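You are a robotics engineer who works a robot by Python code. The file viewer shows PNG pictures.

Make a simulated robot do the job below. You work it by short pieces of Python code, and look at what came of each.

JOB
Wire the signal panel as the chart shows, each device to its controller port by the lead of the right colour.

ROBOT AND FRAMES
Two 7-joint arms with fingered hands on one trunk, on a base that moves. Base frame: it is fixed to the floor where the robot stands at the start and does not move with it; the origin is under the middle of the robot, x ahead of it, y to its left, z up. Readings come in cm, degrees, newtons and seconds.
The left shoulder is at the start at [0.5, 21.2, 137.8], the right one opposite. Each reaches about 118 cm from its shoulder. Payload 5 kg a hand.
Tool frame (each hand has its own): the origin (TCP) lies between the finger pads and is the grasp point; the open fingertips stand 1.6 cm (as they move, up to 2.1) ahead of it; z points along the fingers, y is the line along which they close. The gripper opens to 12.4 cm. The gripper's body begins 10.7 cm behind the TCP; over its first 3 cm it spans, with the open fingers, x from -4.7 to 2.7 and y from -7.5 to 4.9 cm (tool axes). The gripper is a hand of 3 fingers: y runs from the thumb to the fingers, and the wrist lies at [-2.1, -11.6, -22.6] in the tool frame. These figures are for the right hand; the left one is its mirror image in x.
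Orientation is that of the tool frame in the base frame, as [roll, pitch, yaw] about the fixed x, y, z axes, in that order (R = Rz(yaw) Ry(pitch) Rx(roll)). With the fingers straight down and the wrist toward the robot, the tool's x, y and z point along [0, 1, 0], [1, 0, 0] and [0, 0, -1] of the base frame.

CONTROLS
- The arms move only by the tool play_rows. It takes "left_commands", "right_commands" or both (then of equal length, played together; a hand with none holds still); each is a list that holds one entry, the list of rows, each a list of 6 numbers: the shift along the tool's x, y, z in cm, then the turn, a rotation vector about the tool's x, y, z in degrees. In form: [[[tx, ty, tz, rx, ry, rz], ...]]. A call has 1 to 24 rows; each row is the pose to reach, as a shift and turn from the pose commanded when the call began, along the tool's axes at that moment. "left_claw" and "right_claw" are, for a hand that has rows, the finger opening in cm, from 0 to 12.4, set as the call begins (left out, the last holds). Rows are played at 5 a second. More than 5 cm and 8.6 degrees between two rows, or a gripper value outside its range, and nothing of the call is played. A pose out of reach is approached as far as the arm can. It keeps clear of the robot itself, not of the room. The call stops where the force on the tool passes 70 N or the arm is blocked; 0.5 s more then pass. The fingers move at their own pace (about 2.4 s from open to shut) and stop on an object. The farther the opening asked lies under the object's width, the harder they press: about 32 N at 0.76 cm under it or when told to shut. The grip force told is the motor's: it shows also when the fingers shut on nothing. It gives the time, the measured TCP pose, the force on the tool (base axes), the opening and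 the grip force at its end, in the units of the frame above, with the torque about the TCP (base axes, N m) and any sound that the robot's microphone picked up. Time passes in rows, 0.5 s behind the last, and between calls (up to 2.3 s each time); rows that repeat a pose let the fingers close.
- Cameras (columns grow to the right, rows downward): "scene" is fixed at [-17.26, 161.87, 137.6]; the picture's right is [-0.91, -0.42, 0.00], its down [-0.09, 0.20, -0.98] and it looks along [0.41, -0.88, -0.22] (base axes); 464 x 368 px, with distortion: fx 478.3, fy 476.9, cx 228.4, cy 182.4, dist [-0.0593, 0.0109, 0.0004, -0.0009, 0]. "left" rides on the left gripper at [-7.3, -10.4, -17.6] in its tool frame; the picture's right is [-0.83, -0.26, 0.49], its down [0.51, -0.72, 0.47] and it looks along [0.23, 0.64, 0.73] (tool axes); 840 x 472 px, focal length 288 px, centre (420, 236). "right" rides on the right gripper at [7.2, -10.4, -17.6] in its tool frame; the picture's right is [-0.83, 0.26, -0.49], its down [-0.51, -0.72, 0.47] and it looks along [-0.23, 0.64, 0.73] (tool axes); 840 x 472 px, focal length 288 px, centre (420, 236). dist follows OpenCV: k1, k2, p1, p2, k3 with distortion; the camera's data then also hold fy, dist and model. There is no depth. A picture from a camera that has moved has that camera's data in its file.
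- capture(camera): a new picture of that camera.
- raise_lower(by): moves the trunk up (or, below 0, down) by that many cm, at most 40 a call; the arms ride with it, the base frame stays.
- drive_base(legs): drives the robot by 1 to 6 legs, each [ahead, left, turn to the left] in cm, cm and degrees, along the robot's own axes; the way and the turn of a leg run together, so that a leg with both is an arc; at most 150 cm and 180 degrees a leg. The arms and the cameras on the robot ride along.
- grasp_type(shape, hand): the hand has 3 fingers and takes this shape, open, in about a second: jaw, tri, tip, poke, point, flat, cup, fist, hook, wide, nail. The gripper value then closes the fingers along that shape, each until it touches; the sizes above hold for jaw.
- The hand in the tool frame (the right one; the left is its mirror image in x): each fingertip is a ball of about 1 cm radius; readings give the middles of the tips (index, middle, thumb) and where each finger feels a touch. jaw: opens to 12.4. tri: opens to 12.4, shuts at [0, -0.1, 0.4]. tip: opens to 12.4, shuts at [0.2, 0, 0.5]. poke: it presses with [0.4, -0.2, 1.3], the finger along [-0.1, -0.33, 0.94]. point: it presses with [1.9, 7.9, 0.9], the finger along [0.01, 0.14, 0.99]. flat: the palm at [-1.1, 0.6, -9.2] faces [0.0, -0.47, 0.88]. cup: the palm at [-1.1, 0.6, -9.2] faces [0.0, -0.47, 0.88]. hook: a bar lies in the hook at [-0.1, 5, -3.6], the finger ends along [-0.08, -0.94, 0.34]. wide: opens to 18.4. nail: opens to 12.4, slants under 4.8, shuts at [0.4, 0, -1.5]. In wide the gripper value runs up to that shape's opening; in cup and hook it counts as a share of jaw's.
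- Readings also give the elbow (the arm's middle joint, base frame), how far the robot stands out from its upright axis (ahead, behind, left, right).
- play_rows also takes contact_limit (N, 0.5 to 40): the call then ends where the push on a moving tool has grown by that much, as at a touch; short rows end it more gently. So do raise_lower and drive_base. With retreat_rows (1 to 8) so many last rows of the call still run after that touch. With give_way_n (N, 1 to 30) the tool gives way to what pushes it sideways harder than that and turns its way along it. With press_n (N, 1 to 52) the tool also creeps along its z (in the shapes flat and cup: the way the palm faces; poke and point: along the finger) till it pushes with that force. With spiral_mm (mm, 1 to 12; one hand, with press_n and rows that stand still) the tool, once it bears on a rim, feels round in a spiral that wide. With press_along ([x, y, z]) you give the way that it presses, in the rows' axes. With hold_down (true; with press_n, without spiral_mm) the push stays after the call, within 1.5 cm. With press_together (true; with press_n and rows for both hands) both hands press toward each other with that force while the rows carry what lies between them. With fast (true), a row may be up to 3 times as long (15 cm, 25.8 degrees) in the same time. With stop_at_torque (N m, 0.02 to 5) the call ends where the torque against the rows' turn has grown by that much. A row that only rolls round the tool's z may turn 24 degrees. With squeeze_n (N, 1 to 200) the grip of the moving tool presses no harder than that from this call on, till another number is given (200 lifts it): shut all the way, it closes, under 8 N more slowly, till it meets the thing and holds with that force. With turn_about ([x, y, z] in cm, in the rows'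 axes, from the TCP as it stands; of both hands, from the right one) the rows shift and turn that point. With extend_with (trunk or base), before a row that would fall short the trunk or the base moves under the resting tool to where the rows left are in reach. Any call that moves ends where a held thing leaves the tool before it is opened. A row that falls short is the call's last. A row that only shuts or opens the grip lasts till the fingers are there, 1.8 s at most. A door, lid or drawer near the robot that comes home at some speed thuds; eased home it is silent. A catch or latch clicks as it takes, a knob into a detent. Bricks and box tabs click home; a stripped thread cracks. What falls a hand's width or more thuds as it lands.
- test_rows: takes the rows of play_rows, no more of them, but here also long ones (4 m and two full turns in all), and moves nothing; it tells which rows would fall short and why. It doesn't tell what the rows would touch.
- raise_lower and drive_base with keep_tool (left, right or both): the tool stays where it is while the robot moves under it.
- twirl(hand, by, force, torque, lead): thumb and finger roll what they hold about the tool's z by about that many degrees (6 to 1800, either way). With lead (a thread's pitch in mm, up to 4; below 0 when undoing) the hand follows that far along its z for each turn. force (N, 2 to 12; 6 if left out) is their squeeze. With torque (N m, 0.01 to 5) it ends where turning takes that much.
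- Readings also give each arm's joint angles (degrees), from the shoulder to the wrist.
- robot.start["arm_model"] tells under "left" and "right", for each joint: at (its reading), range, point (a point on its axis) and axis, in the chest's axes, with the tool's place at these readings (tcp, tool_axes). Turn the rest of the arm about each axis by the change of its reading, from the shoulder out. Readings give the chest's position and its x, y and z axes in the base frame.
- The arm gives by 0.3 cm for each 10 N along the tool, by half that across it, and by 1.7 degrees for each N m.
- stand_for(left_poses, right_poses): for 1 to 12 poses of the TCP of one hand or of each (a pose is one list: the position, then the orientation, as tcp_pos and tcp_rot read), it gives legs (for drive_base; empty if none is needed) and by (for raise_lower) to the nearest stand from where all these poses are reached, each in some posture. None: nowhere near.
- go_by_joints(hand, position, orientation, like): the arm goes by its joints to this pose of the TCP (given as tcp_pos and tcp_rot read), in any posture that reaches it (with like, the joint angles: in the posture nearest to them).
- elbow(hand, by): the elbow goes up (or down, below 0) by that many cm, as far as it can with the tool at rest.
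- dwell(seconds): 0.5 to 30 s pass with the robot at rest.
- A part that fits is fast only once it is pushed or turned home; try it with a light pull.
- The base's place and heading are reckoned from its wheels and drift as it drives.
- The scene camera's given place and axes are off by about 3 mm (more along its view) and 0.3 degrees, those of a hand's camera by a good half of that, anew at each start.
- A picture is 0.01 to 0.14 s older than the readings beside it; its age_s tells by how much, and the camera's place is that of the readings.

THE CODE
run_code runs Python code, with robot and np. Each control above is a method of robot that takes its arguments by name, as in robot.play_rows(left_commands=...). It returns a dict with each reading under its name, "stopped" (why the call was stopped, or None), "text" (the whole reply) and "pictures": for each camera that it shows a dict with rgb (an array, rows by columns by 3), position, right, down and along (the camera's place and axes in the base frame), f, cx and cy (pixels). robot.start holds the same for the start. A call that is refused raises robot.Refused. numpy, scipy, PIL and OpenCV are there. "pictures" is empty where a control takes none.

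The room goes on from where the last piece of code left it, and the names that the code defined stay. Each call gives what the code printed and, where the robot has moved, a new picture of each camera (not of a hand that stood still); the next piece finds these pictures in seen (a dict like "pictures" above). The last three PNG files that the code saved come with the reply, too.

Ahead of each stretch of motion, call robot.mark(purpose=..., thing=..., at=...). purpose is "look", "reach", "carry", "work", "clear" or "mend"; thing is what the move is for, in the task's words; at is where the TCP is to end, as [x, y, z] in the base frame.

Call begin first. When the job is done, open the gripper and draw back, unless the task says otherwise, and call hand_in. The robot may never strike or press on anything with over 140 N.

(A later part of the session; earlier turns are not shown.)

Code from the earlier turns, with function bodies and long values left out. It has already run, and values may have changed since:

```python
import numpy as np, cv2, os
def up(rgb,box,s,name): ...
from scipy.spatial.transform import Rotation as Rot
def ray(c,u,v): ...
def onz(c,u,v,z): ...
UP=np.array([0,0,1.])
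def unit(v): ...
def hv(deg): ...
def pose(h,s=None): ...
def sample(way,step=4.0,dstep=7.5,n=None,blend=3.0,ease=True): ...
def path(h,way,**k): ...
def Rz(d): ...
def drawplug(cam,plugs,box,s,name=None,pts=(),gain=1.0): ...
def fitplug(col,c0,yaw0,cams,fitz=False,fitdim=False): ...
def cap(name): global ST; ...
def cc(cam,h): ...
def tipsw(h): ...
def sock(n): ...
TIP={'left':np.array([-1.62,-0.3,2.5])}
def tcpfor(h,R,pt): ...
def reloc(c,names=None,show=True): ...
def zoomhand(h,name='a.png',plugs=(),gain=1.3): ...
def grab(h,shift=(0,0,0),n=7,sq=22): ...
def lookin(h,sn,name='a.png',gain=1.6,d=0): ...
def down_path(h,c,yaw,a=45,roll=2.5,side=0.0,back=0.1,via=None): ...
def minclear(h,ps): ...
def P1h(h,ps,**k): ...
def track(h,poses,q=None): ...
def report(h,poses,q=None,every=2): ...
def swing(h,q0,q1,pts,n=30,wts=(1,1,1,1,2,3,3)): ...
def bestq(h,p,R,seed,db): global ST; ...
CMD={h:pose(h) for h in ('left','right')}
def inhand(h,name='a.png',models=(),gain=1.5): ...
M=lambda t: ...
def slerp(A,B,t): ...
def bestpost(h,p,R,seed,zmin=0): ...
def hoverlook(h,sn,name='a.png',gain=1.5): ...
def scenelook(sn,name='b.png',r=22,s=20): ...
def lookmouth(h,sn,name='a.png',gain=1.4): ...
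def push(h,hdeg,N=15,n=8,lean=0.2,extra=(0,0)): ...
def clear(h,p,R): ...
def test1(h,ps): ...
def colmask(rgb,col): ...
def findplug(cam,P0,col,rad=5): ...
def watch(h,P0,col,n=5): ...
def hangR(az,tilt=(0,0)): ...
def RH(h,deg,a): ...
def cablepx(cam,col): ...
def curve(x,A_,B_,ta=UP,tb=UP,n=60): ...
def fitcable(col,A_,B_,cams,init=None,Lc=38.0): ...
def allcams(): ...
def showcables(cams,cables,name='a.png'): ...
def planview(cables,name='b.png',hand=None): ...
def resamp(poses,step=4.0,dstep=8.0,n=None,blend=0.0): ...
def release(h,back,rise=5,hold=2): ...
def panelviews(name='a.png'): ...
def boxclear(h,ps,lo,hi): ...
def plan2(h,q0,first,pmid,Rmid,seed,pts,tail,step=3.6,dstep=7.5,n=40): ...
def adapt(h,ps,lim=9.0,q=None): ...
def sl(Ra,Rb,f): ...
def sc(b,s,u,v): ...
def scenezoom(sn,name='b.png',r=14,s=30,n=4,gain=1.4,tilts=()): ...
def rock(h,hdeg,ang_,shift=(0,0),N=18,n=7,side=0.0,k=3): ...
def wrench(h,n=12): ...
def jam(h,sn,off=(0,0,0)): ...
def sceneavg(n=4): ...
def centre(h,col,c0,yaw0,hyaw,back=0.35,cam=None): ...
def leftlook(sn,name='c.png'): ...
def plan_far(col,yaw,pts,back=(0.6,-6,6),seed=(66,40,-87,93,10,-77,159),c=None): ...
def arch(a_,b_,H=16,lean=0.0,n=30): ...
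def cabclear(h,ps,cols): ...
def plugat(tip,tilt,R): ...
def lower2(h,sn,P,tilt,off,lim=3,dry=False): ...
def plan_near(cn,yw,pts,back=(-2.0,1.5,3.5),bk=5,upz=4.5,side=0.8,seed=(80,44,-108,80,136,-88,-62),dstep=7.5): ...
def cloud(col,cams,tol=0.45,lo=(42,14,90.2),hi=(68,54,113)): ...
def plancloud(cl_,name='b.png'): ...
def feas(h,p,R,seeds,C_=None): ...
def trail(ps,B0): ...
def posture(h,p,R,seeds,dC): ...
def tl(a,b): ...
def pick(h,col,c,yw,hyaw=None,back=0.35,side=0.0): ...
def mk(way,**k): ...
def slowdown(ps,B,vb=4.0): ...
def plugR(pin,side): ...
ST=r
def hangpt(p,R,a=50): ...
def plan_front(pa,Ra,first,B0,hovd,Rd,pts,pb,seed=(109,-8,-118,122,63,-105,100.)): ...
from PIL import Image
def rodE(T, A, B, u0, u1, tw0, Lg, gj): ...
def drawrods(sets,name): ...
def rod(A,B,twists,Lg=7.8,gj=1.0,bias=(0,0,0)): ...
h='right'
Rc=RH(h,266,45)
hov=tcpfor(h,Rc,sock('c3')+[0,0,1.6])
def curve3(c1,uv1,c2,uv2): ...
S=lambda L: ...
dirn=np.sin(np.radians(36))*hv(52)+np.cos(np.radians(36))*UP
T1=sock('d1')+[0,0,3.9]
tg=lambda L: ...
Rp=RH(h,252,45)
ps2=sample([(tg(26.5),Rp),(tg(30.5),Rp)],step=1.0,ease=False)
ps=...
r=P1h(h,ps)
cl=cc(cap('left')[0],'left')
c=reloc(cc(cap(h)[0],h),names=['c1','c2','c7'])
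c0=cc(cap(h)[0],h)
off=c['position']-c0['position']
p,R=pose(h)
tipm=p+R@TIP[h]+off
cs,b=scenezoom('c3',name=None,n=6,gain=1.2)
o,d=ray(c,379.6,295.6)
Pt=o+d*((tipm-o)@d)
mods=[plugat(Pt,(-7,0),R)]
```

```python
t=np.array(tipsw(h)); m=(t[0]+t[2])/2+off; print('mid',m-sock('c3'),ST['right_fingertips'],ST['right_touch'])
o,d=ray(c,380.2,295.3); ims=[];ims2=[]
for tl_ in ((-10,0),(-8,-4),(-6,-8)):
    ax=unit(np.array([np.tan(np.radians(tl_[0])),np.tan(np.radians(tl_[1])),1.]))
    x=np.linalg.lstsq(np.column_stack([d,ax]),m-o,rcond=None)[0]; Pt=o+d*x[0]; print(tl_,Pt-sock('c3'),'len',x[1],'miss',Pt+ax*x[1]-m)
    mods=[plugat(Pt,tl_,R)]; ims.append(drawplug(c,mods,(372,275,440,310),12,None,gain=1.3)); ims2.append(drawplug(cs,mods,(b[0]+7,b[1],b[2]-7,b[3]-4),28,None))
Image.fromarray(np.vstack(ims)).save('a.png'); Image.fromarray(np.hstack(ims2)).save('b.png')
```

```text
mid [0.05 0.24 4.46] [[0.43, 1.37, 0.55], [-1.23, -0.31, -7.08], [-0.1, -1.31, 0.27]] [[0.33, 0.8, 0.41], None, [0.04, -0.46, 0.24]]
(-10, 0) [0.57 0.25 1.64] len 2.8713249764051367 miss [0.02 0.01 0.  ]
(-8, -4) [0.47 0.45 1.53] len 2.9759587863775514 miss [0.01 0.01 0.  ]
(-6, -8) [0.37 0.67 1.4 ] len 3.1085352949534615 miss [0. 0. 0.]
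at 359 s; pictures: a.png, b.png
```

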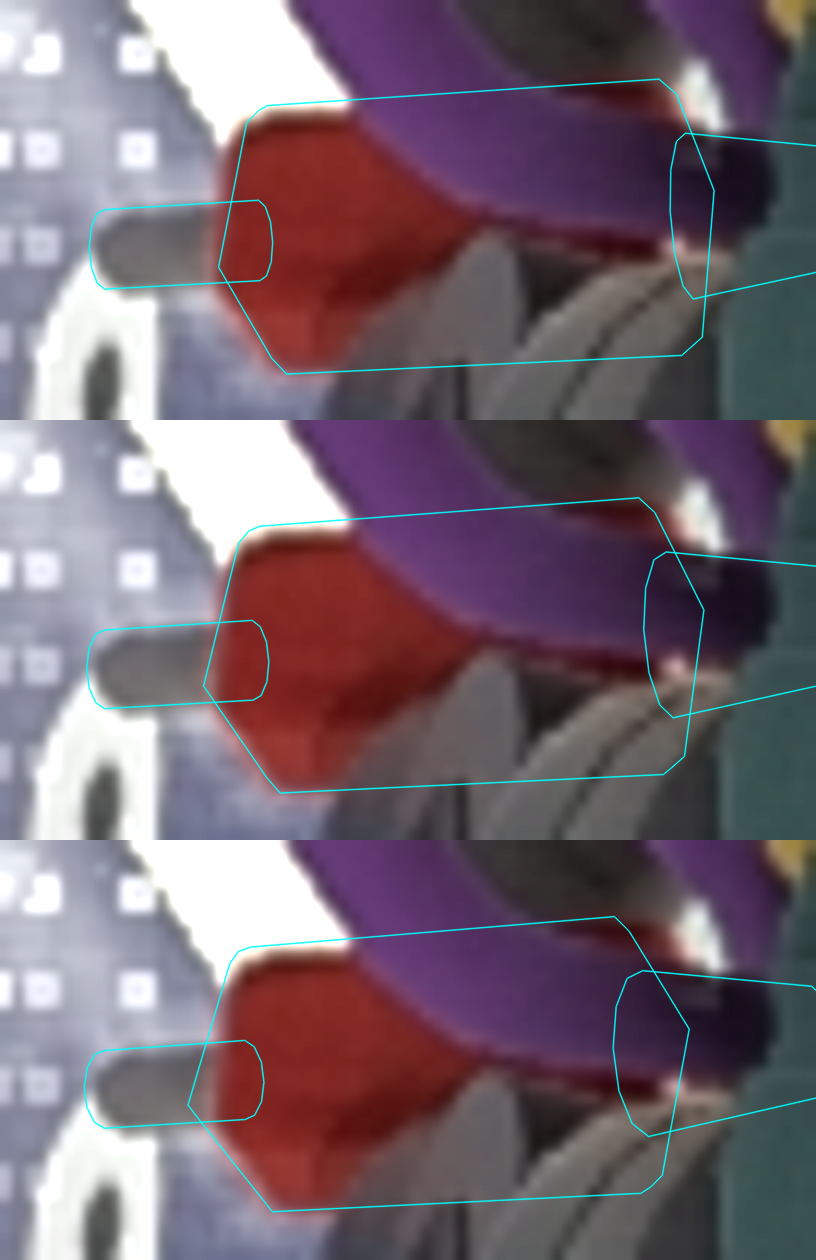

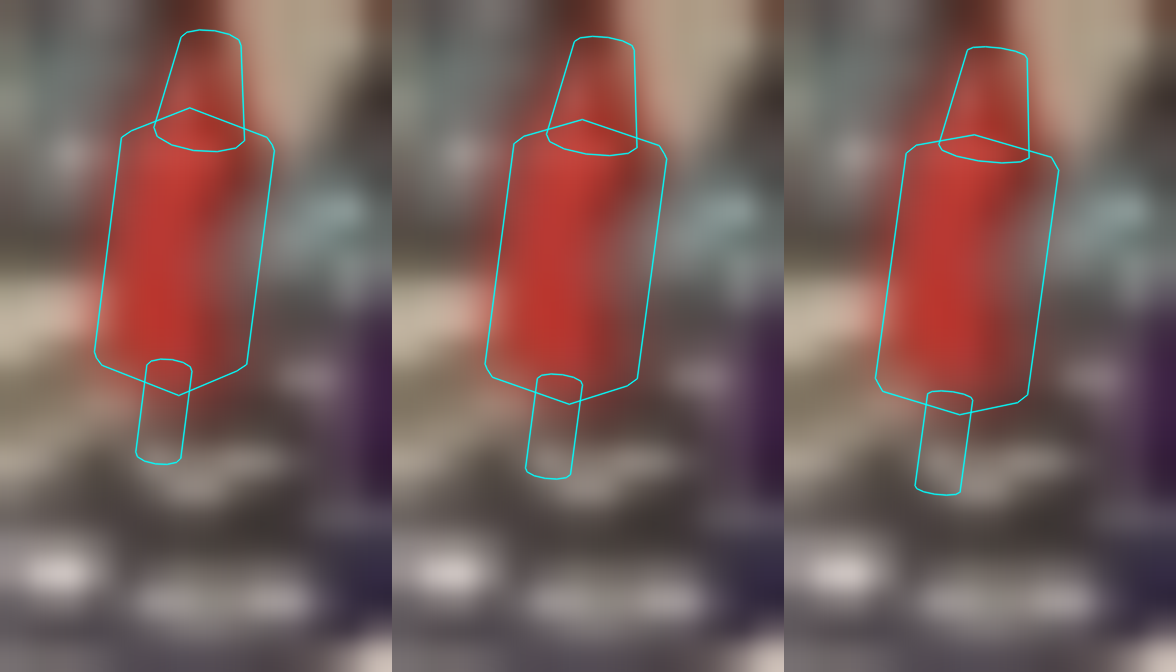

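```python
robot.mark(purpose='work',thing='red lead plug into controller port 3',at=[60.2,42.5,92.0])
r=lower2(h,'c3',np.array([0.54,0.33,1.6]),(-10.5,-1.5),off)
lookin(h,'c3',d=0.5,gain=1.2); scenezoom('c3',gain=1.2); jam(h,'c3',off)
```

```text
[ 2.11 -0.45  2.52] every row is in reach {'chart': (3.3, 22, 9), 'wall': (13.5, 22, 2), 'panel': (0.4, 0, 9), 'table': (4.3, 0, 9)}
right err [-0.13 -0.21  0.28] 0.51
t 361.1 stopped: stopped in row 10 (right hand): the force on the tool changed by as much as was asked; the commanded pose now lies on the row's line, as far along as the tool got
right p [60.37, 42.07, 92.62] rot [165.7, 41.8, -103.7] F [0.1, 0.5, 1.6] w 1.09 g 20.4 q [90.9, 19.4, -123.0, 59.6, -14.8, 83.6, 7.4] elb [41.95, 7.39, 131.15]
  | right_touch: [[0.42, 0.91, 0.41], -, [-0.09, -0.45, 0.19]]
  | right joints allow a turn about the tool's z of: [300.0, -340.0]
  | stops so far: 1
  | stopped in row 10 (right hand): the force on the tool changed by as much as was asked; the commanded pose now lies on the row's line, as far along as the tool got
depth 0.7177390379114001
F [0.1 0.5 1.6] T [2. 1. 1.] top pressed toward (N cm): [-1.3 -0. ]
at 362 s; pictures: scene, right, a.png, b.png
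```

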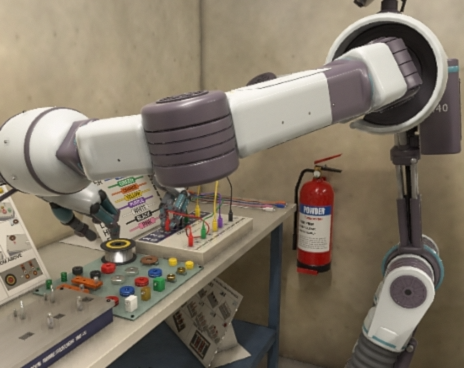

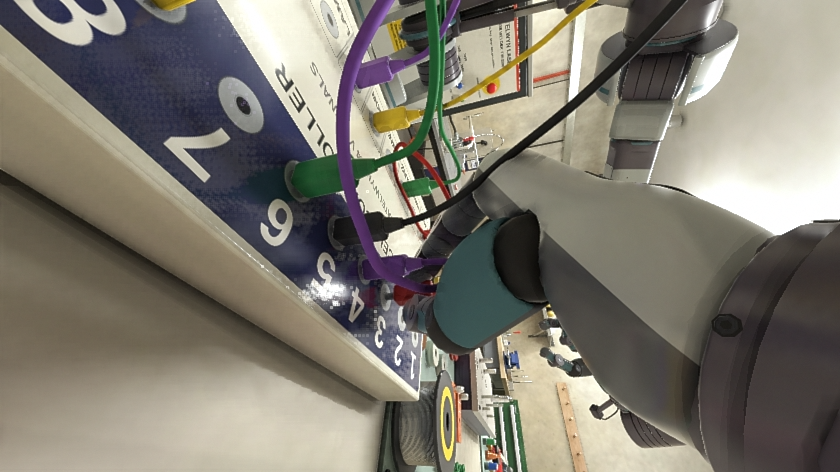

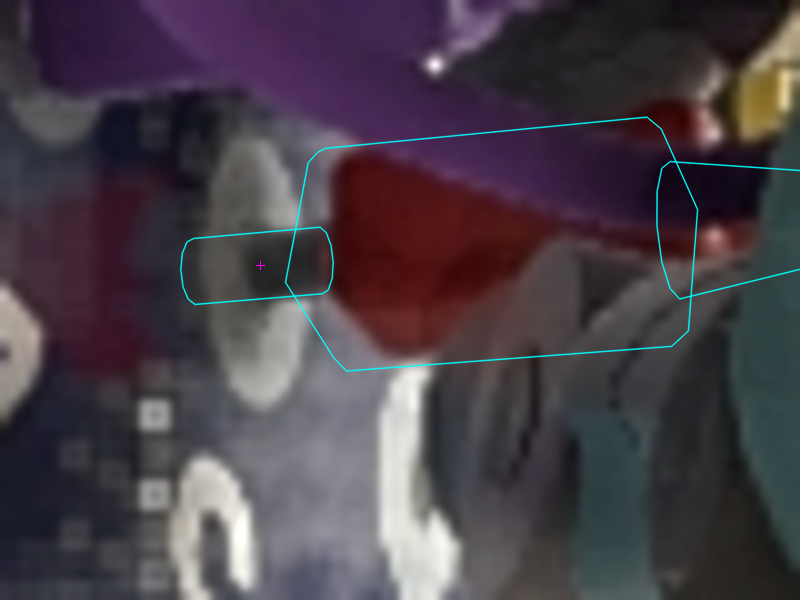

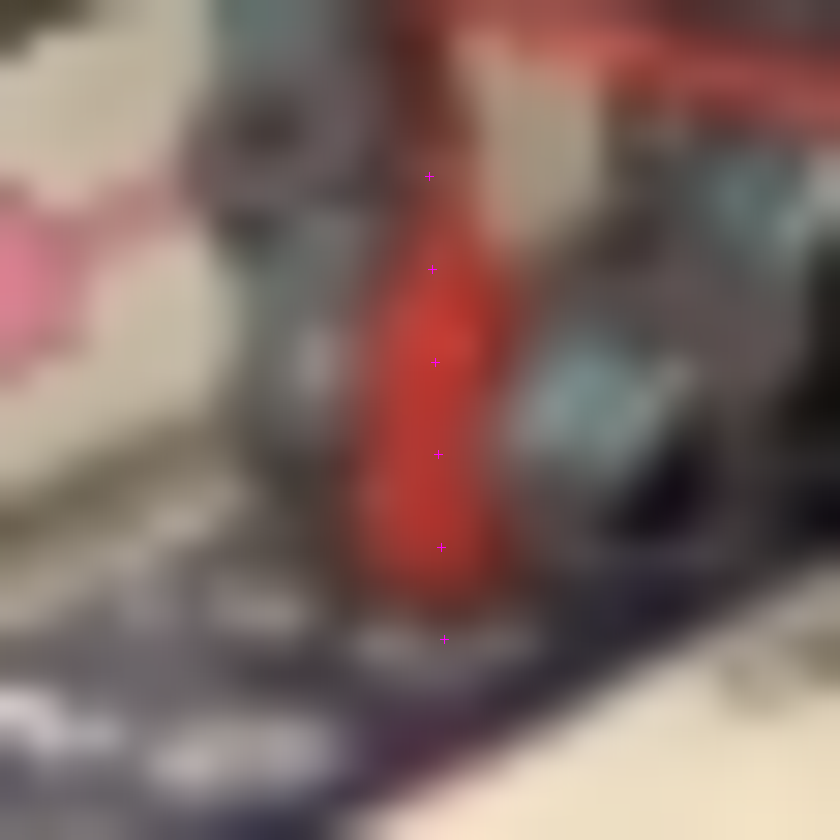

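```python
r=push(h,266,N=18,lean=0.12,n=9,extra=(0.12,0))
lookin(h,'c3',d=0.0,gain=1.2); scenezoom('c3',gain=1.2); jam(h,'c3',off)
```

```text
right err [-0.08  0.17 -0.75] 0.46
t 366.2 stopped: None
right p [60.42, 42.36, 91.87] rot [165.6, 42.1, -103.8] F [-0.5, -3.0, 15.9] w 1.14 g 19.8 q [89.8, 18.7, -122.7, 57.9, -14.9, 84.2, 6.9] elb [41.85, 8.05, 130.44]
  | left_mean force: [0.0, 0.14, 0.2]
  | right_mean force: [-1.32, -2.3, 14.7]
  | right_touch: [[0.39, 1.02, 0.35], -, [-0.3, -0.33, 0.07]]
  | right joints allow a turn about the tool's z of: [310.0, -340.0]
  | stops so far: 1
no snap [[0.43, 1.23, 0.36], [-1.23, -0.31, -7.08], [-0.58, -0.98, 0.13]]
F [-0.5 -3.  15.9] T [-4. 14.  0.] top pressed toward (N cm): [-12.3   0.6]
at 366 s; pictures: scene, right, a.png, b.png
```

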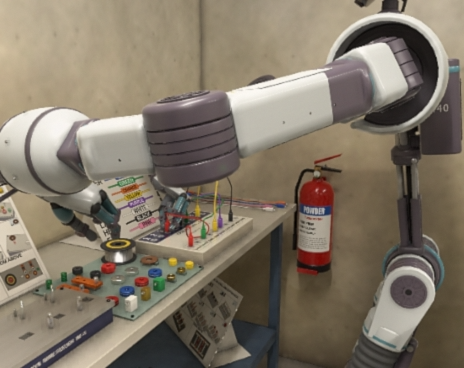

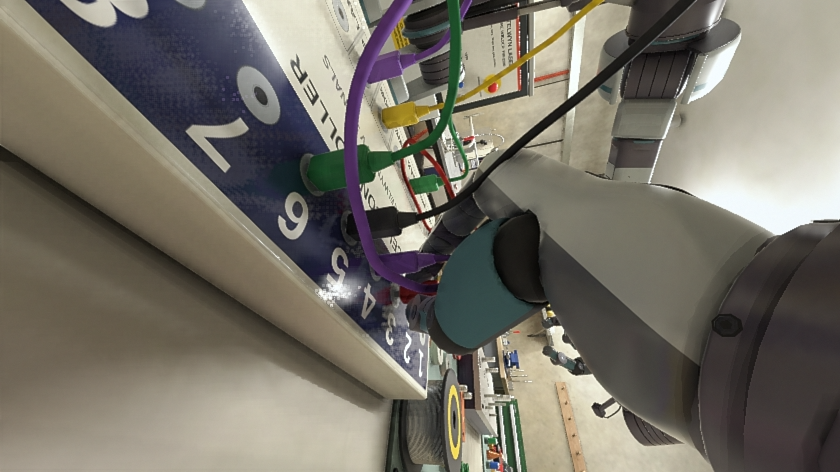

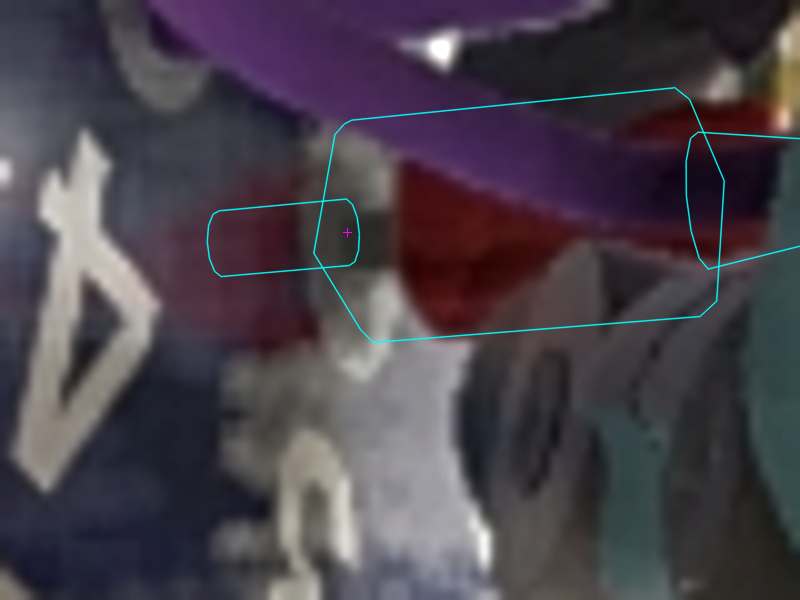

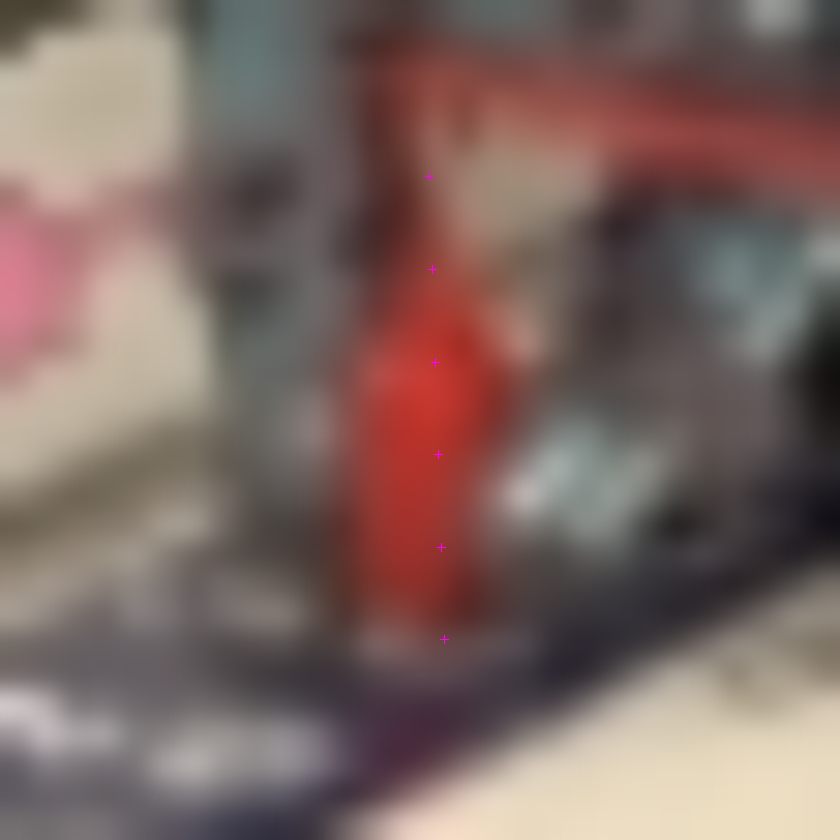

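```python
r=rock(h,266,0,shift=(0.35,-0.08),side=-3.5,N=17)
lookin(h,'c3',d=0.0,gain=1.2); scenezoom('c3',gain=1.2); jam(h,'c3',off); print(clear(h,*pose(h)))
```

```text
right err [-0.15 -0.11 -0.33] 0.16
t 368.1 stopped: None
right p [60.63, 42.17, 91.53] rot [161.0, 41.5, -107.0] F [-4.1, -3.5, 17.2] w 1.15 g 20.3 q [87.9, 17.1, -122.1, 53.1, -13.5, 88.5, 7.6] elb [42.04, 9.39, 129.12]
  | left_mean force: [0.07, 0.01, -0.35]
  | right_mean force: [-4.61, -2.69, 13.9]
  | right_touch: [[0.21, 1.15, 0.38], -, [-0.34, -0.06, 0.08]]
  | right joints allow a turn about the tool's z of: [310.0, -340.0]
  | heard: snap
  | stops so far: 1
SNAP [[0.42, 1.36, 0.5], [-1.23, -0.31, -7.08], [-0.68, -0.91, 0.15]]
F [-4.1 -3.5 17.2] T [-1. 15.  3.] top pressed toward (N cm): [-3.7  0. ]
{'chart': (1.4, 22), 'wall': (12.3, 22), 'panel': (-0.6, 0), 'table': (3.4, 0)}
at 368 s; pictures: scene, right, a.png, b.png
```

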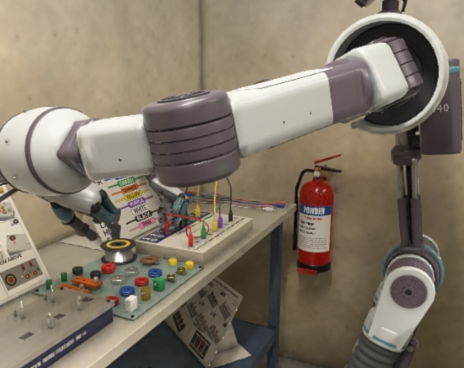

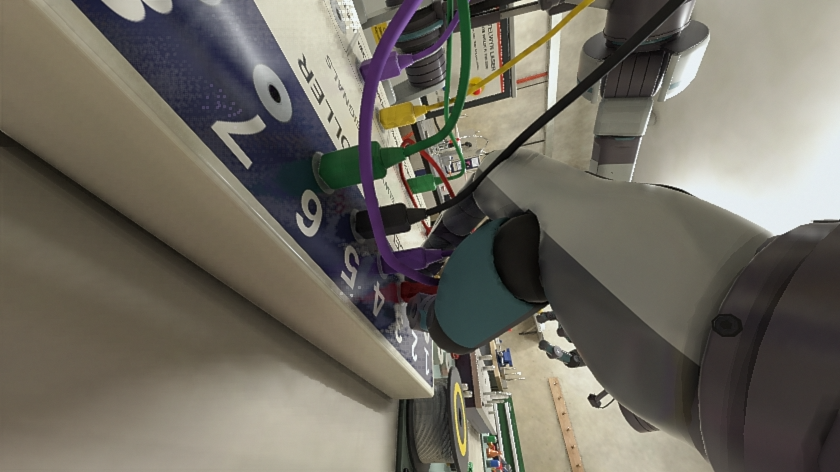

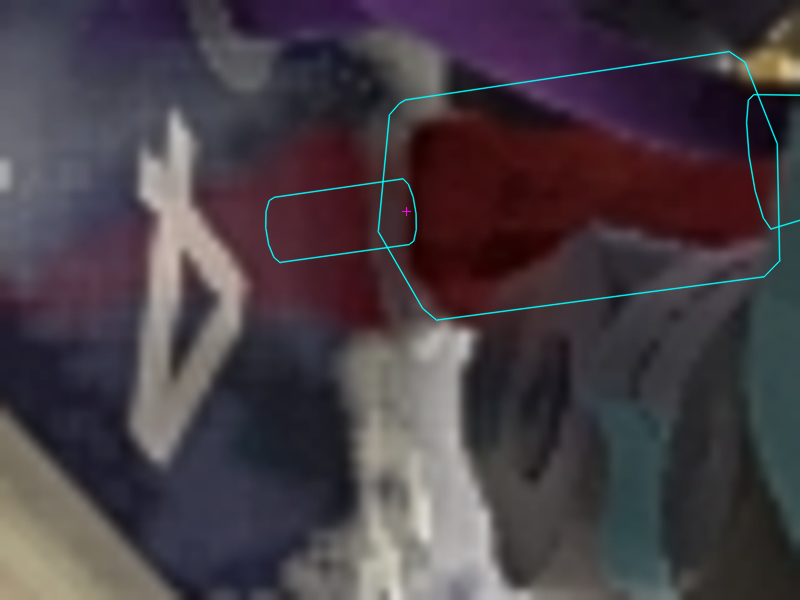

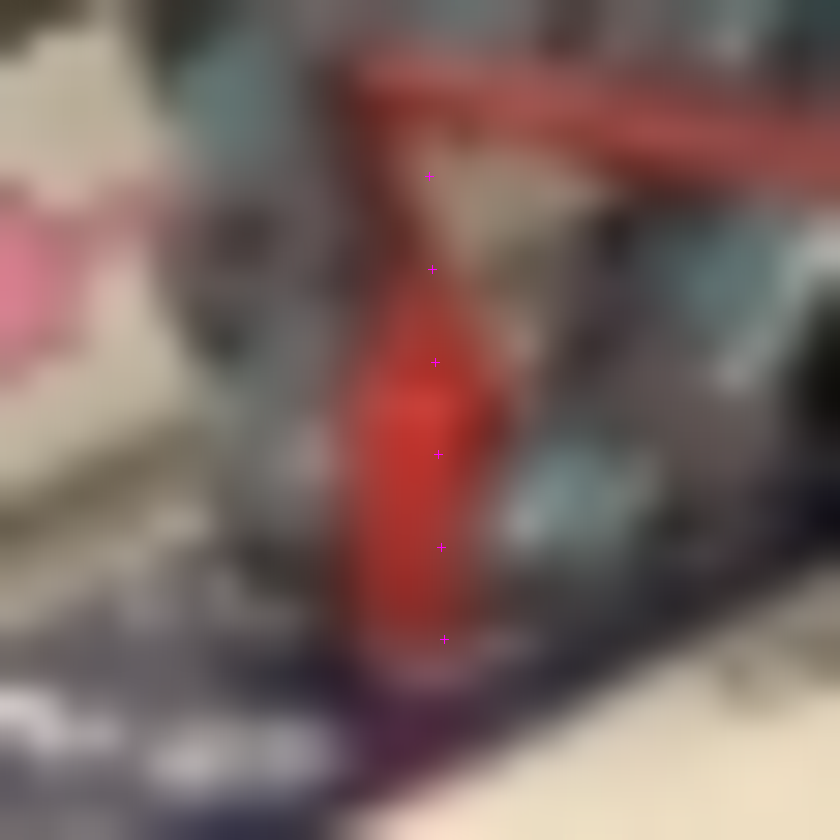

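```python
def tiltR(R,hd,t): return Rot.from_rotvec(np.radians(-t)*hv(hd)).as_matrix()@R
TIP[h]=np.array([1.7,-0.5,2.6])
S_d=[(90,-2,-127,109,29,-112,99),(109,-8,-118,122,63,-105,100)]; S_c=[(90,20,-122,60,-15,84,7),(80,44,-108,80,136,-88,-62)]
for dy in (0,-4.5,-9):
    print('base dy',dy)
    for sn,hd,S_ in (('d7',104,S_d),('d9',104,S_d),('d7',115,S_d),('d9',115,S_d),('c9',266,S_c),('c9',255,S_c),('c7',266,S_c),('d2',104,S_d),('d4',104,S_d),('c1',266,S_c),('c1',115,S_d)):
        o_=[]
        for t in (0,10):
            R=tiltR(RH(h,hd,45),hd,t); o_.append(posture(h,tcpfor(h,R,sock(sn)),R,S_,(0,dy,0)))
        print(' ',sn,hd,o_)
```

```text
base dy 0
  d7 104 ['m20 ymin-4 z90-145', 'm18 ymin-5 z90-140']
  d9 104 ['m17 ymin-11 z90-143', 'm15 ymin-12 z90-139']
  d7 115 ['m16 ymin-7 z89-144', 'm14 ymin-8 z90-139']
  d9 115 ['m13 ymin-13 z90-142', 'm12 ymin-15 z90-138']
  c9 266 ['m28 ymin-9 z110-138', 'm18 ymin-6 z116-135']
  c9 255 ['m36 ymin-12 z106-139', 'm27 ymin-9 z110-136']
  c7 266 ['m31 ymin-7 z109-138', 'm23 ymin-3 z111-135']
  d2 104 ['m14 ymin17 z125-150', 'm12 ymin22 z132-146']
  d4 104 ['m15 ymin8 z122-149', 'm8 ymin13 z129-144']
  c1 266 ['m40 ymin5 z104-139', 'm32 ymin9 z106-135']
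  c1 115 ['m24 ymin15 z94-146', 'm25 ymin13 z93-145']
base dy -4.5
  d7 104 ['m23 ymin-4 z90-147', 'm7 ymin-1 z124-142']
  d9 104 ['m18 ymin-11 z90-142', 'm16 ymin-12 z90-141']
  d7 115 ['m19 ymin-7 z90-146', 'm17 ymin-9 z90-141']
  d9 115 ['m15 ymin-14 z90-141', 'm13 ymin-16 z90-140']
  c9 266 ['m30 ymin-12 z109-138', 'm21 ymin-9 z114-135']
  c9 255 ['m38 ymin-15 z105-139', 'm30 ymin-13 z107-136']
  c7 266 ['m34 ymin-9 z106-140', 'm25 ymin-6 z110-135']
  d2 104 ['m13 ymin17 z124-146', 'm11 ymin22 z131-145']
  d4 104 ['m14 ymin10 z125-148', 'm10 ymin13 z128-146']
  c1 266 ['m40 ymin4 z104-138', 'm33 ymin8 z107-135']
  c1 115 ['m21 ymin15 z95-147', 'm22 ymin13 z94-144']
base dy -9
  d7 104 ['m13 ymin-3 z119-146', 'm9 ymin2 z130-144']
  d9 104 ['m21 ymin-12 z90-144', 'm19 ymin-12 z90-143']
  d7 115 ['m22 ymin-7 z90-145', 'm20 ymin-9 z90-143']
  d9 115 ['m17 ymin-15 z90-143', 'm15 ymin-16 z90-138']
  c9 266 ['m32 ymin-15 z109-138', 'm23 ymin-12 z111-135']
  c9 255 ['m40 ymin-18 z102-141', 'm32 ymin-15 z106-138']
  c7 266 ['m36 ymin-12 z106-140', 'm27 ymin-8 z108-137']
  d2 104 ['m12 ymin16 z123-145', 'm7 ymin21 z130-141']
  d4 104 ['m15 ymin9 z124-150', 'm12 ymin15 z131-145']
  c1 266 ['m36 ymin3 z104-137', 'm31 ymin7 z107-134']
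  c1 115 ['m19 ymin15 z97-143', 'm20 ymin13 z95-143']
at 368 s; pictures: none, as the robot has not moved
```

```python
hold,(p0,R0)=release(h,266,hold=3)
ps,gf,p1=plan_far('white',4,[(62,28,114),(68,10,111)],back=(-1.5,-0.5,14),seed=(66,35,-88,72,12,-72,158),c=(87.5,-5.3,86.83))
ps=adapt(h,ps,12); ps=hold+ps
tr=report(h,ps); print(len(ps),test1(h,ps[:24]),'|',test1(h,ps[1::2]))
for c_ in ('black','yellow'): print(c_,cabclear(h,ps,[c_]))
```

```text
0 ok [61. 42. 92.] [  88.   17. -122.   53.  -13.   89.    8.] dq 0 E [ 42.   9. 129.] W [ 75.  27. 106.]
2 ok [61. 42. 92.] [  88.   17. -122.   53.  -13.   89.    8.] dq 0 E [ 42.   9. 129.] W [ 75.  27. 106.]
4 ok [60. 42. 97.] [  93.   21. -122.   61.  -13.   87.   11.] dq 5 E [ 42.   6. 133.] W [ 75.  27. 112.]
6 ok [ 59.  41. 105.] [ 100.   25. -121.   69.  -11.   86.   16.] dq 4 E [ 41.   3. 139.] W [ 74.  26. 120.]
8 ok [ 60.  38. 108.] [ 103.   33. -122.   77.   -6.   76.   25.] dq 5 E [ 38.  -3. 141.] W [ 71.  19. 122.]
10 ok [ 61.  34. 110.] [ 106.   41. -123.   84.   -1.   66.   33.] dq 5 E [ 34.  -9. 142.] W [ 67.  13. 123.]
12 ok [ 62.  30. 112.] [ 108.   48. -124.   90.    4.   56.   40.] dq 5 E [ 30. -13. 143.] W [ 64.   8. 124.]
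14 ok [ 62.  27. 113.] [ 109.   54. -124.   94.    9.   47.   46.] dq 4 E [ 26. -17. 142.] W [ 61.   4. 124.]
16 ok [ 64.  23. 113.] [ 109.   59. -125.   97.   15.   38.   52.] dq 5 E [ 23. -19. 142.] W [ 58.   0. 123.]
18 ok [ 65.  19. 113.] [ 109.   63. -126.   99.   21.   30.   57.] dq 5 E [ 20. -21. 141.] W [ 55.  -2. 123.]
20 ok [ 66.  15. 112.] [ 107.   67. -124.  101.   28.   20.   61.] dq 5 E [ 17. -22. 140.] W [ 53.  -4. 122.]
22 ok [ 68.  12. 111.] [ 101.   71. -117.  102.   38.   10.   60.] dq 6 E [ 15. -24. 138.] W [ 52.  -5. 121.]
24 ok [ 69.   9. 109.] [ 83.  72. -95. 102.  47.  -1.  57.] dq 12 E [ 13. -24. 133.] W [ 51.  -5. 120.]
26 ok [ 70.   7. 107.] [ 62.  71. -71. 102.  39. -12.  68.] dq 11 E [ 12. -24. 128.] W [ 51.  -5. 119.]
28 ok [ 72.   5. 104.] [ 50.  67. -58. 100.  28. -23.  86.] dq 8 E [ 12. -22. 124.] W [ 52.  -4. 116.]
30 ok [ 75.   2. 101.] [ 45.  62. -51.  98.  21. -35. 100.] dq 7 E [ 13. -20. 120.] W [ 53.  -2. 114.]
32 ok [77.  0. 98.] [ 42.  56. -47.  94.  15. -46. 111.] dq 6 E [ 15. -18. 116.] W [ 55.  -0. 112.]
34 ok [79. -2. 95.] [ 42.  49. -44.  88.   9. -56. 122.] dq 5 E [ 17. -14. 112.] W [ 58.   2. 109.]
36 ok [81. -5. 92.] [ 43.  42. -42.  81.   2. -65. 132.] dq 5 E [ 20. -10. 110.] W [ 62.   4. 107.]
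37 ok [81. -5. 91.] [ 43.  40. -41.  78.   1. -67. 135.] dq 3 E [ 21.  -9. 109.] W [ 63.   5. 106.]
{'chart': (1.4, 22, 0), 'wall': (10.0, 6, 37), 'panel': (-0.6, 0, 0), 'table': (3.4, 0, 0)}
38 every row is in reach | right hand would fall short: row 16 (row 16: the arm is stretched; short by 3.5 cm and 244.0 degrees; another posture of the arm reaches the last pose; with extend_with the robot looks for a place fro
black [-1.0, -1.0, -1.0, -1.2, -0.4, 1.2, 3.5, 4.2, 4.1, 3.8, 3.8, 4.3, 5.2, 6.3, 7.5, 8.8, 10.2, 11.8, 13.6, 15.5, 17.5, 19.0, 20.5, 21.8, 22.5, 22.9, 22.5, 22.0, 21.8, 21.7, 21.9, 22.4, 21.7, 20.8, 20.0, 19.4, 19.2, 19.2]
yellow [7.4, 7.4, 7.4, 7.1, 5.9, 4.4, 4.8, 4.9, 5.2, 5.7, 6.1, 6.0, 6.0, 6.1, 6.4, 7.0, 7.7, 8.7, 9.8, 11.1, 12.4, 13.8, 15.2, 16.3, 16.9, 17.5, 18.2, 19.1, 20.0, 20.8, 20.4, 20.2, 20.2, 19.7, 18.2, 16.7, 15.5, 14.9]
at 368 s; pictures: scene
```

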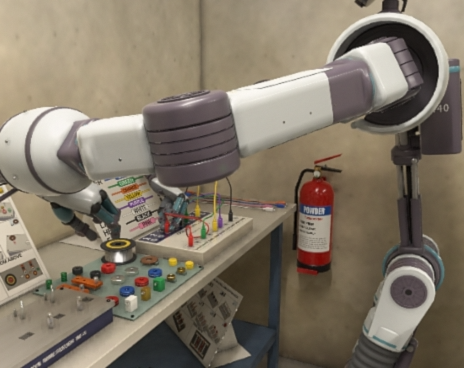

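```python
robot.mark(purpose='clear',thing='red lead plug in controller port 3',at=[float(x) for x in p1])
r=P1h(h,ps[:8],rc=2.3,quiet=True); assert not r['stopped']
cs=sceneavg(); up(cs['rgb'],(150,180,245,255),10,'b.png'); ar=cc(cap('right')[0],'right')
robot.mark(purpose='reach',thing='far plug of the white lead',at=[float(x) for x in gf])
t=test1(h,ps[8:22]); print(t); assert 'every row' in t
r=P1h(h,ps[8:22],rc=2.2,quiet=True); assert not r['stopped']; print(r['right_joint angles'],r['right_elbow'])
t=test1(h,ps[22:]); print(t); assert 'every row' in t
tr=track(h,ps[22:]); print(np.round([x['E'] for x in tr]).min(0))
r=P1h(h,ps[22:])
zoomhand(h,'a.png',[(np.array([87.5,-5.3,86.83]),Rz(4))]); Image.fromarray(ar['rgb']).save('c.png')
```

```text
every row is in reach
[103.7, 69.6, -119.1, 102.2, 31.2, 14.1, 61.9] [15.48, -23.41, 138.44]
every row is in reach
[ 12. -24. 109.]
right err [-0.09  0.01  0.22] 0.64
t 378.2 stopped: None
right p [80.98, -5.1, 91.2] rot [-176.3, -45.3, 1.9] F [-0.4, 0.0, 0.2] w 2.23 g 0.0 q [42.6, 40.7, -41.0, 79.3, 0.8, -67.4, 135.0] elb [20.59, -8.72, 109.29]
  | right joints allow a turn about the tool's z of: [170.0, -90.0]
  | stops so far: 1
at 378 s; pictures: scene, right, b.png, a.png, c.png
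```

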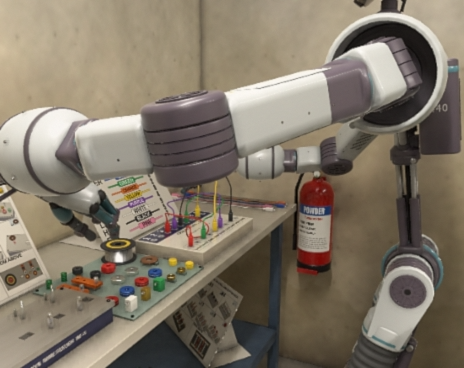

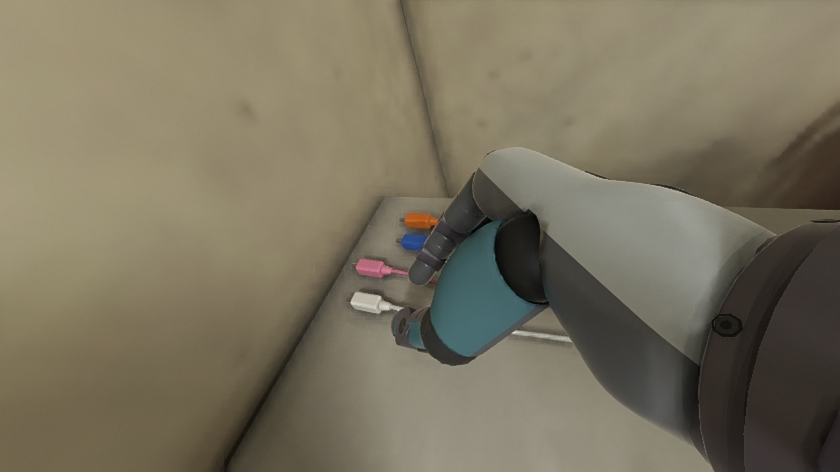

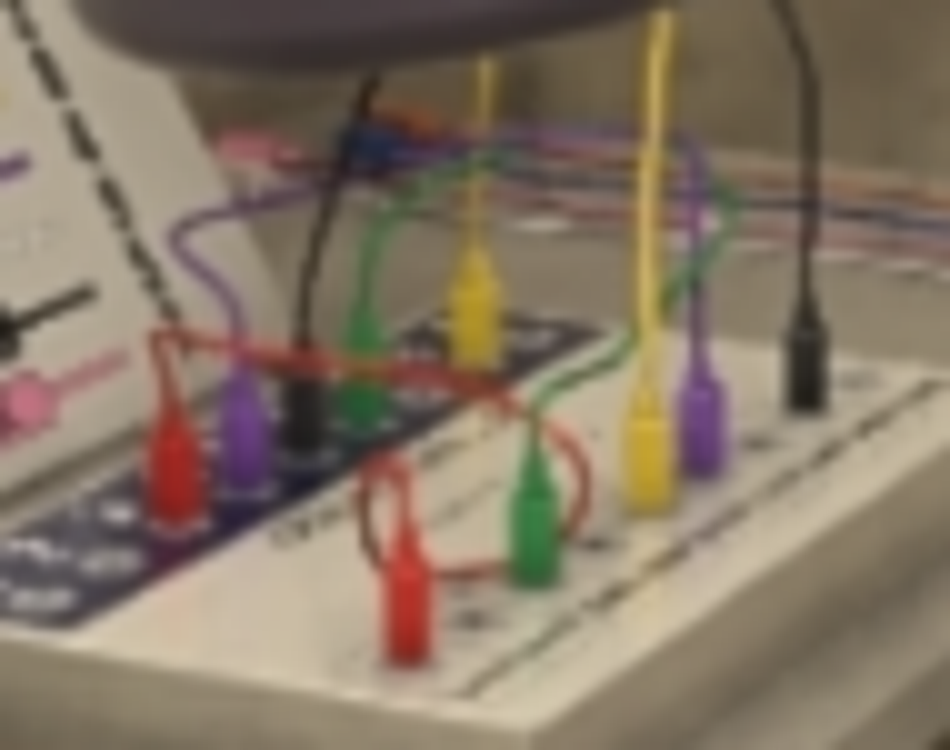

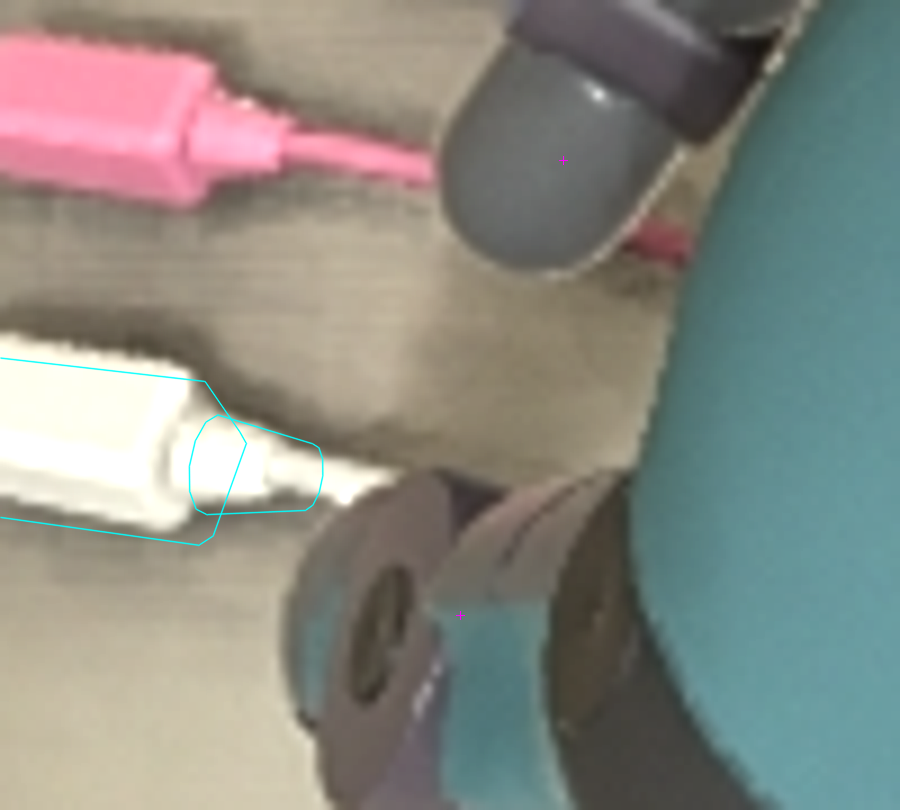

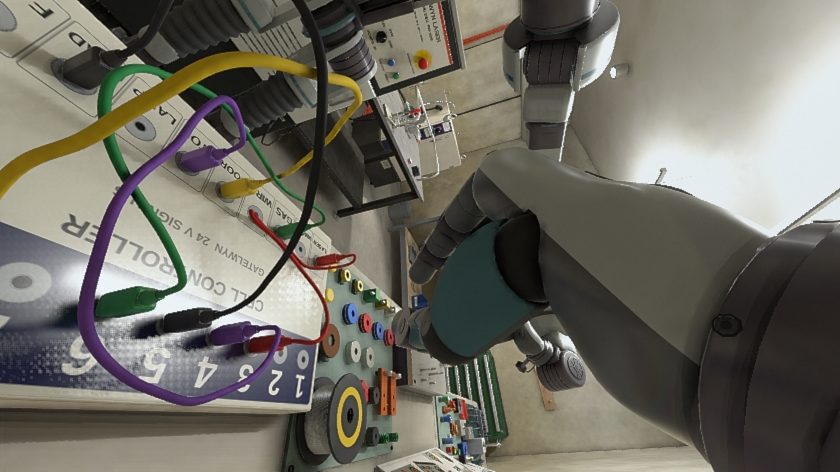

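```python
cam=cc(cap(h)[0],h)
cp,yp,_=fitplug('pink',np.array([89.3,-8.9,86.83]),4,[cam]); cp,yp,_=fitplug('pink',cp,yp,[cam]); print(cp,yp)
cw=onz(cam,366.3,302.5,86.83); print(cw,onz(cam,385.5,306.5,86.83),onz(cam,348.5,300.5,86.83))
drawplug(cam,[(cw,Rz(2)),(cp,Rz(yp))],(340,252,410,322),13,'a.png',gain=1.1)
```

```text
[89.37 -9.28 86.83] 0.03503984737379631
[87.97 -5.42 86.83] [85.85 -5.41 86.83] [89.95 -5.25 86.83]
at 378 s; pictures: a.png
```

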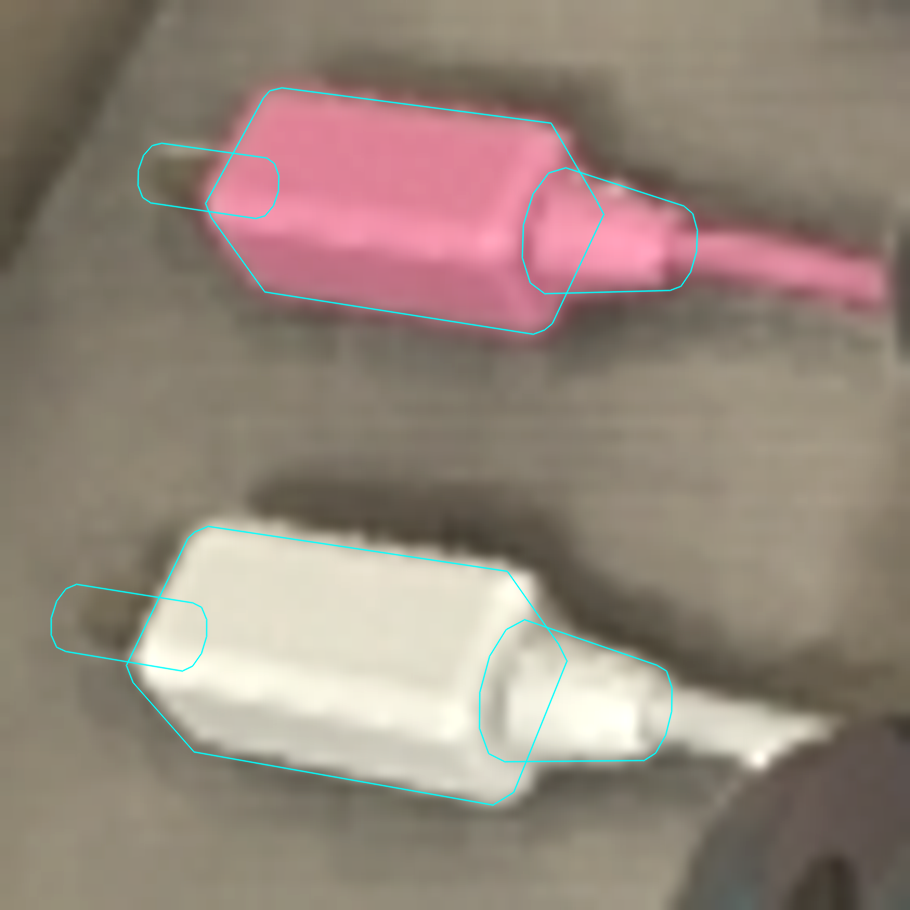

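```python
cw=np.array([87.92,-5.45,86.83]); yw=2.5
fast,slow=down_path(h,cw,yw,back=0.35); t=test1(h,fast+slow); print(t,minclear(h,fast+slow)); assert 'every row' in t
r=P1h(h,fast,quiet=True); assert not r['stopped']
cz=zoomhand(h,'a.png',[(cw,Rz(yw))],gain=1.1); t_=np.array(tipsw(h)); print(t_[[0,2]],(t_[0]+t_[2])/2)
```

```text
every row is in reach {'chart': (8.3, 23, 7), 'wall': (4.0, 6, 3), 'panel': (12.7, 22, 9), 'table': (-0.5, 6, 9)}
[[87.83 -7.54 88.36]
 [87.35 -3.28 88.44]] [87.59 -5.41 88.4 ]
at 380 s; pictures: scene, right, a.png
```

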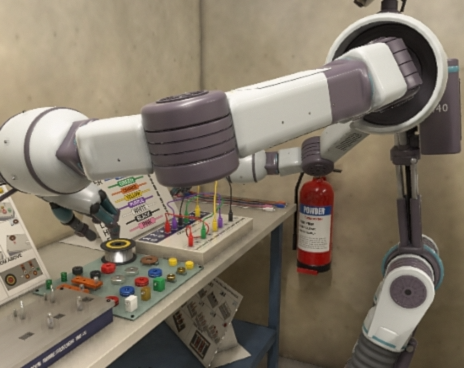

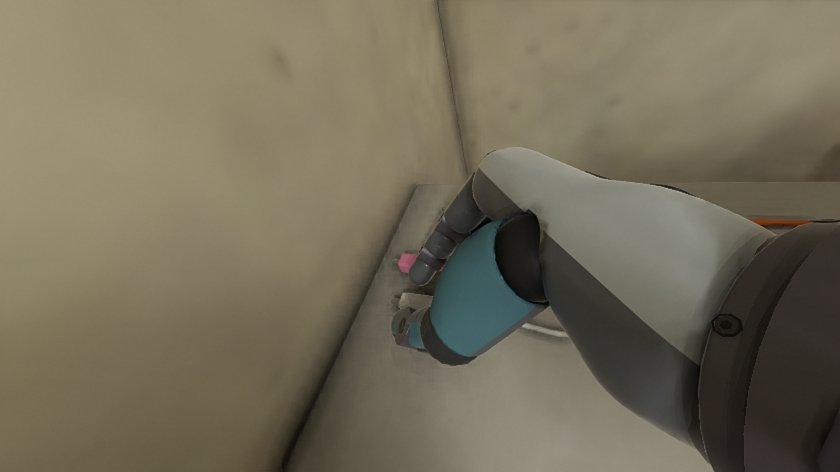

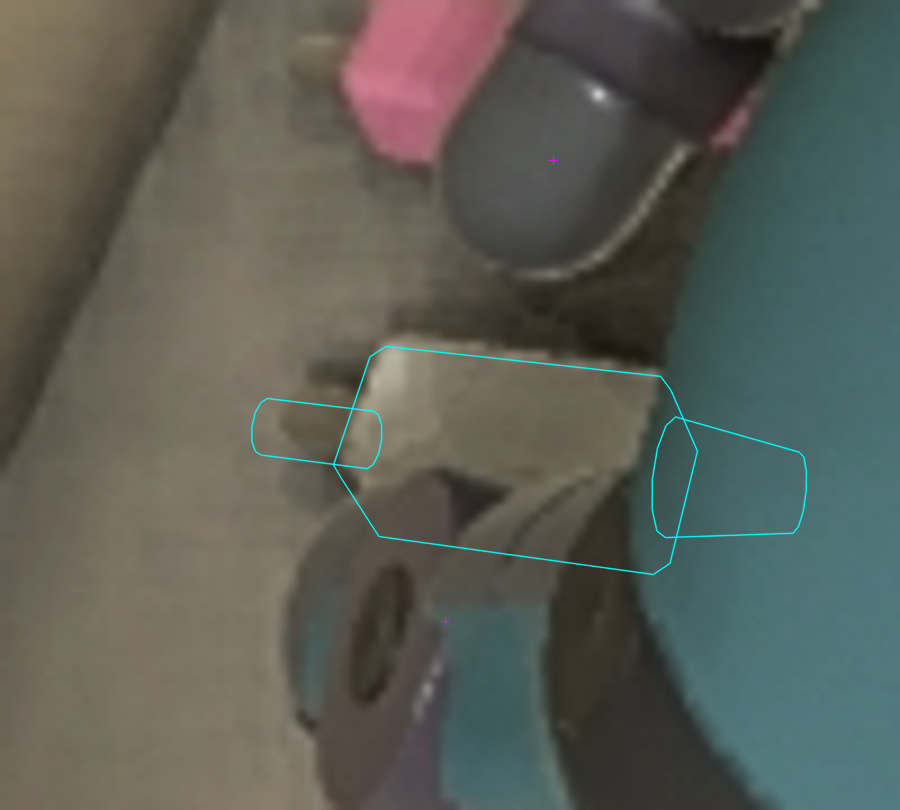

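```python
d_=np.array([-0.05,-0.08,0]); slow=[(s_+d_,R_) for s_,R_ in slow]
r=P1h(h,slow,contact_limit=3); CMD[h]=(pose(h)[0],slow[-1][1]); t_=np.array(tipsw(h)); print(t_[[0,2]],(t_[0]+t_[2])/2)
if max(t_[0][2],t_[2][2])<87.5:
    r=grab(h,n=7,sq=8); print(r['right_touch'])
cz=zoomhand(h,'a.png',[(cw,Rz(yw))],gain=1.2)
```

```text
right err [0.07 0.04 0.33] 0.57
t 381.8 stopped: None
right p [87.19, -5.68, 87.46] rot [-176.4, -45.3, 0.4] F [0.3, -0.5, 2.2] w 2.3 g 0.1 q [48.8, 32.8, -42.4, 61.8, -2.4, -59.9, 134.8] elb [25.88, -3.24, 109.2]
  | right_touch: [[-0.54, 2.17, 1.49], -, -]
  | right joints allow a turn about the tool's z of: [110.0, -80.0]
  | stops so far: 1
[[87.79 -7.68 87.18]
 [87.31 -3.42 87.24]] [87.55 -5.55 87.21]
right err [-0.05  0.06  0.04] 0.5
t 384.2 stopped: None
right p [87.14, -5.62, 87.5] rot [-176.3, -45.2, 0.3] F [-0.7, -0.2, 2.9] w 1.26 g 7.8 q [48.8, 32.8, -42.3, 61.8, -2.3, -59.9, 134.8] elb [25.88, -3.24, 109.2]
  | left_mean force: [-0.06, 0.09, -0.26]
  | right_mean force: [0.17, 0.37, 2.21]
  | right_touch: [[0.3, 0.52, 0.53], -, [-0.04, -1.25, 0.58]]
  | right joints allow a turn about the tool's z of: [110.0, -80.0]
  | stops so far: 1
[[0.39, 1.21, 0.52], [-1.22, -0.26, -7.17], [0.16, -1.75, 0.29]] tips [[87.84 -6.79 87.36]
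 [87.37 -3.85 87.49]]
[[0.3, 0.52, 0.53], None, [-0.04, -1.25, 0.58]]
at 384 s; pictures: scene, right, a.png
```

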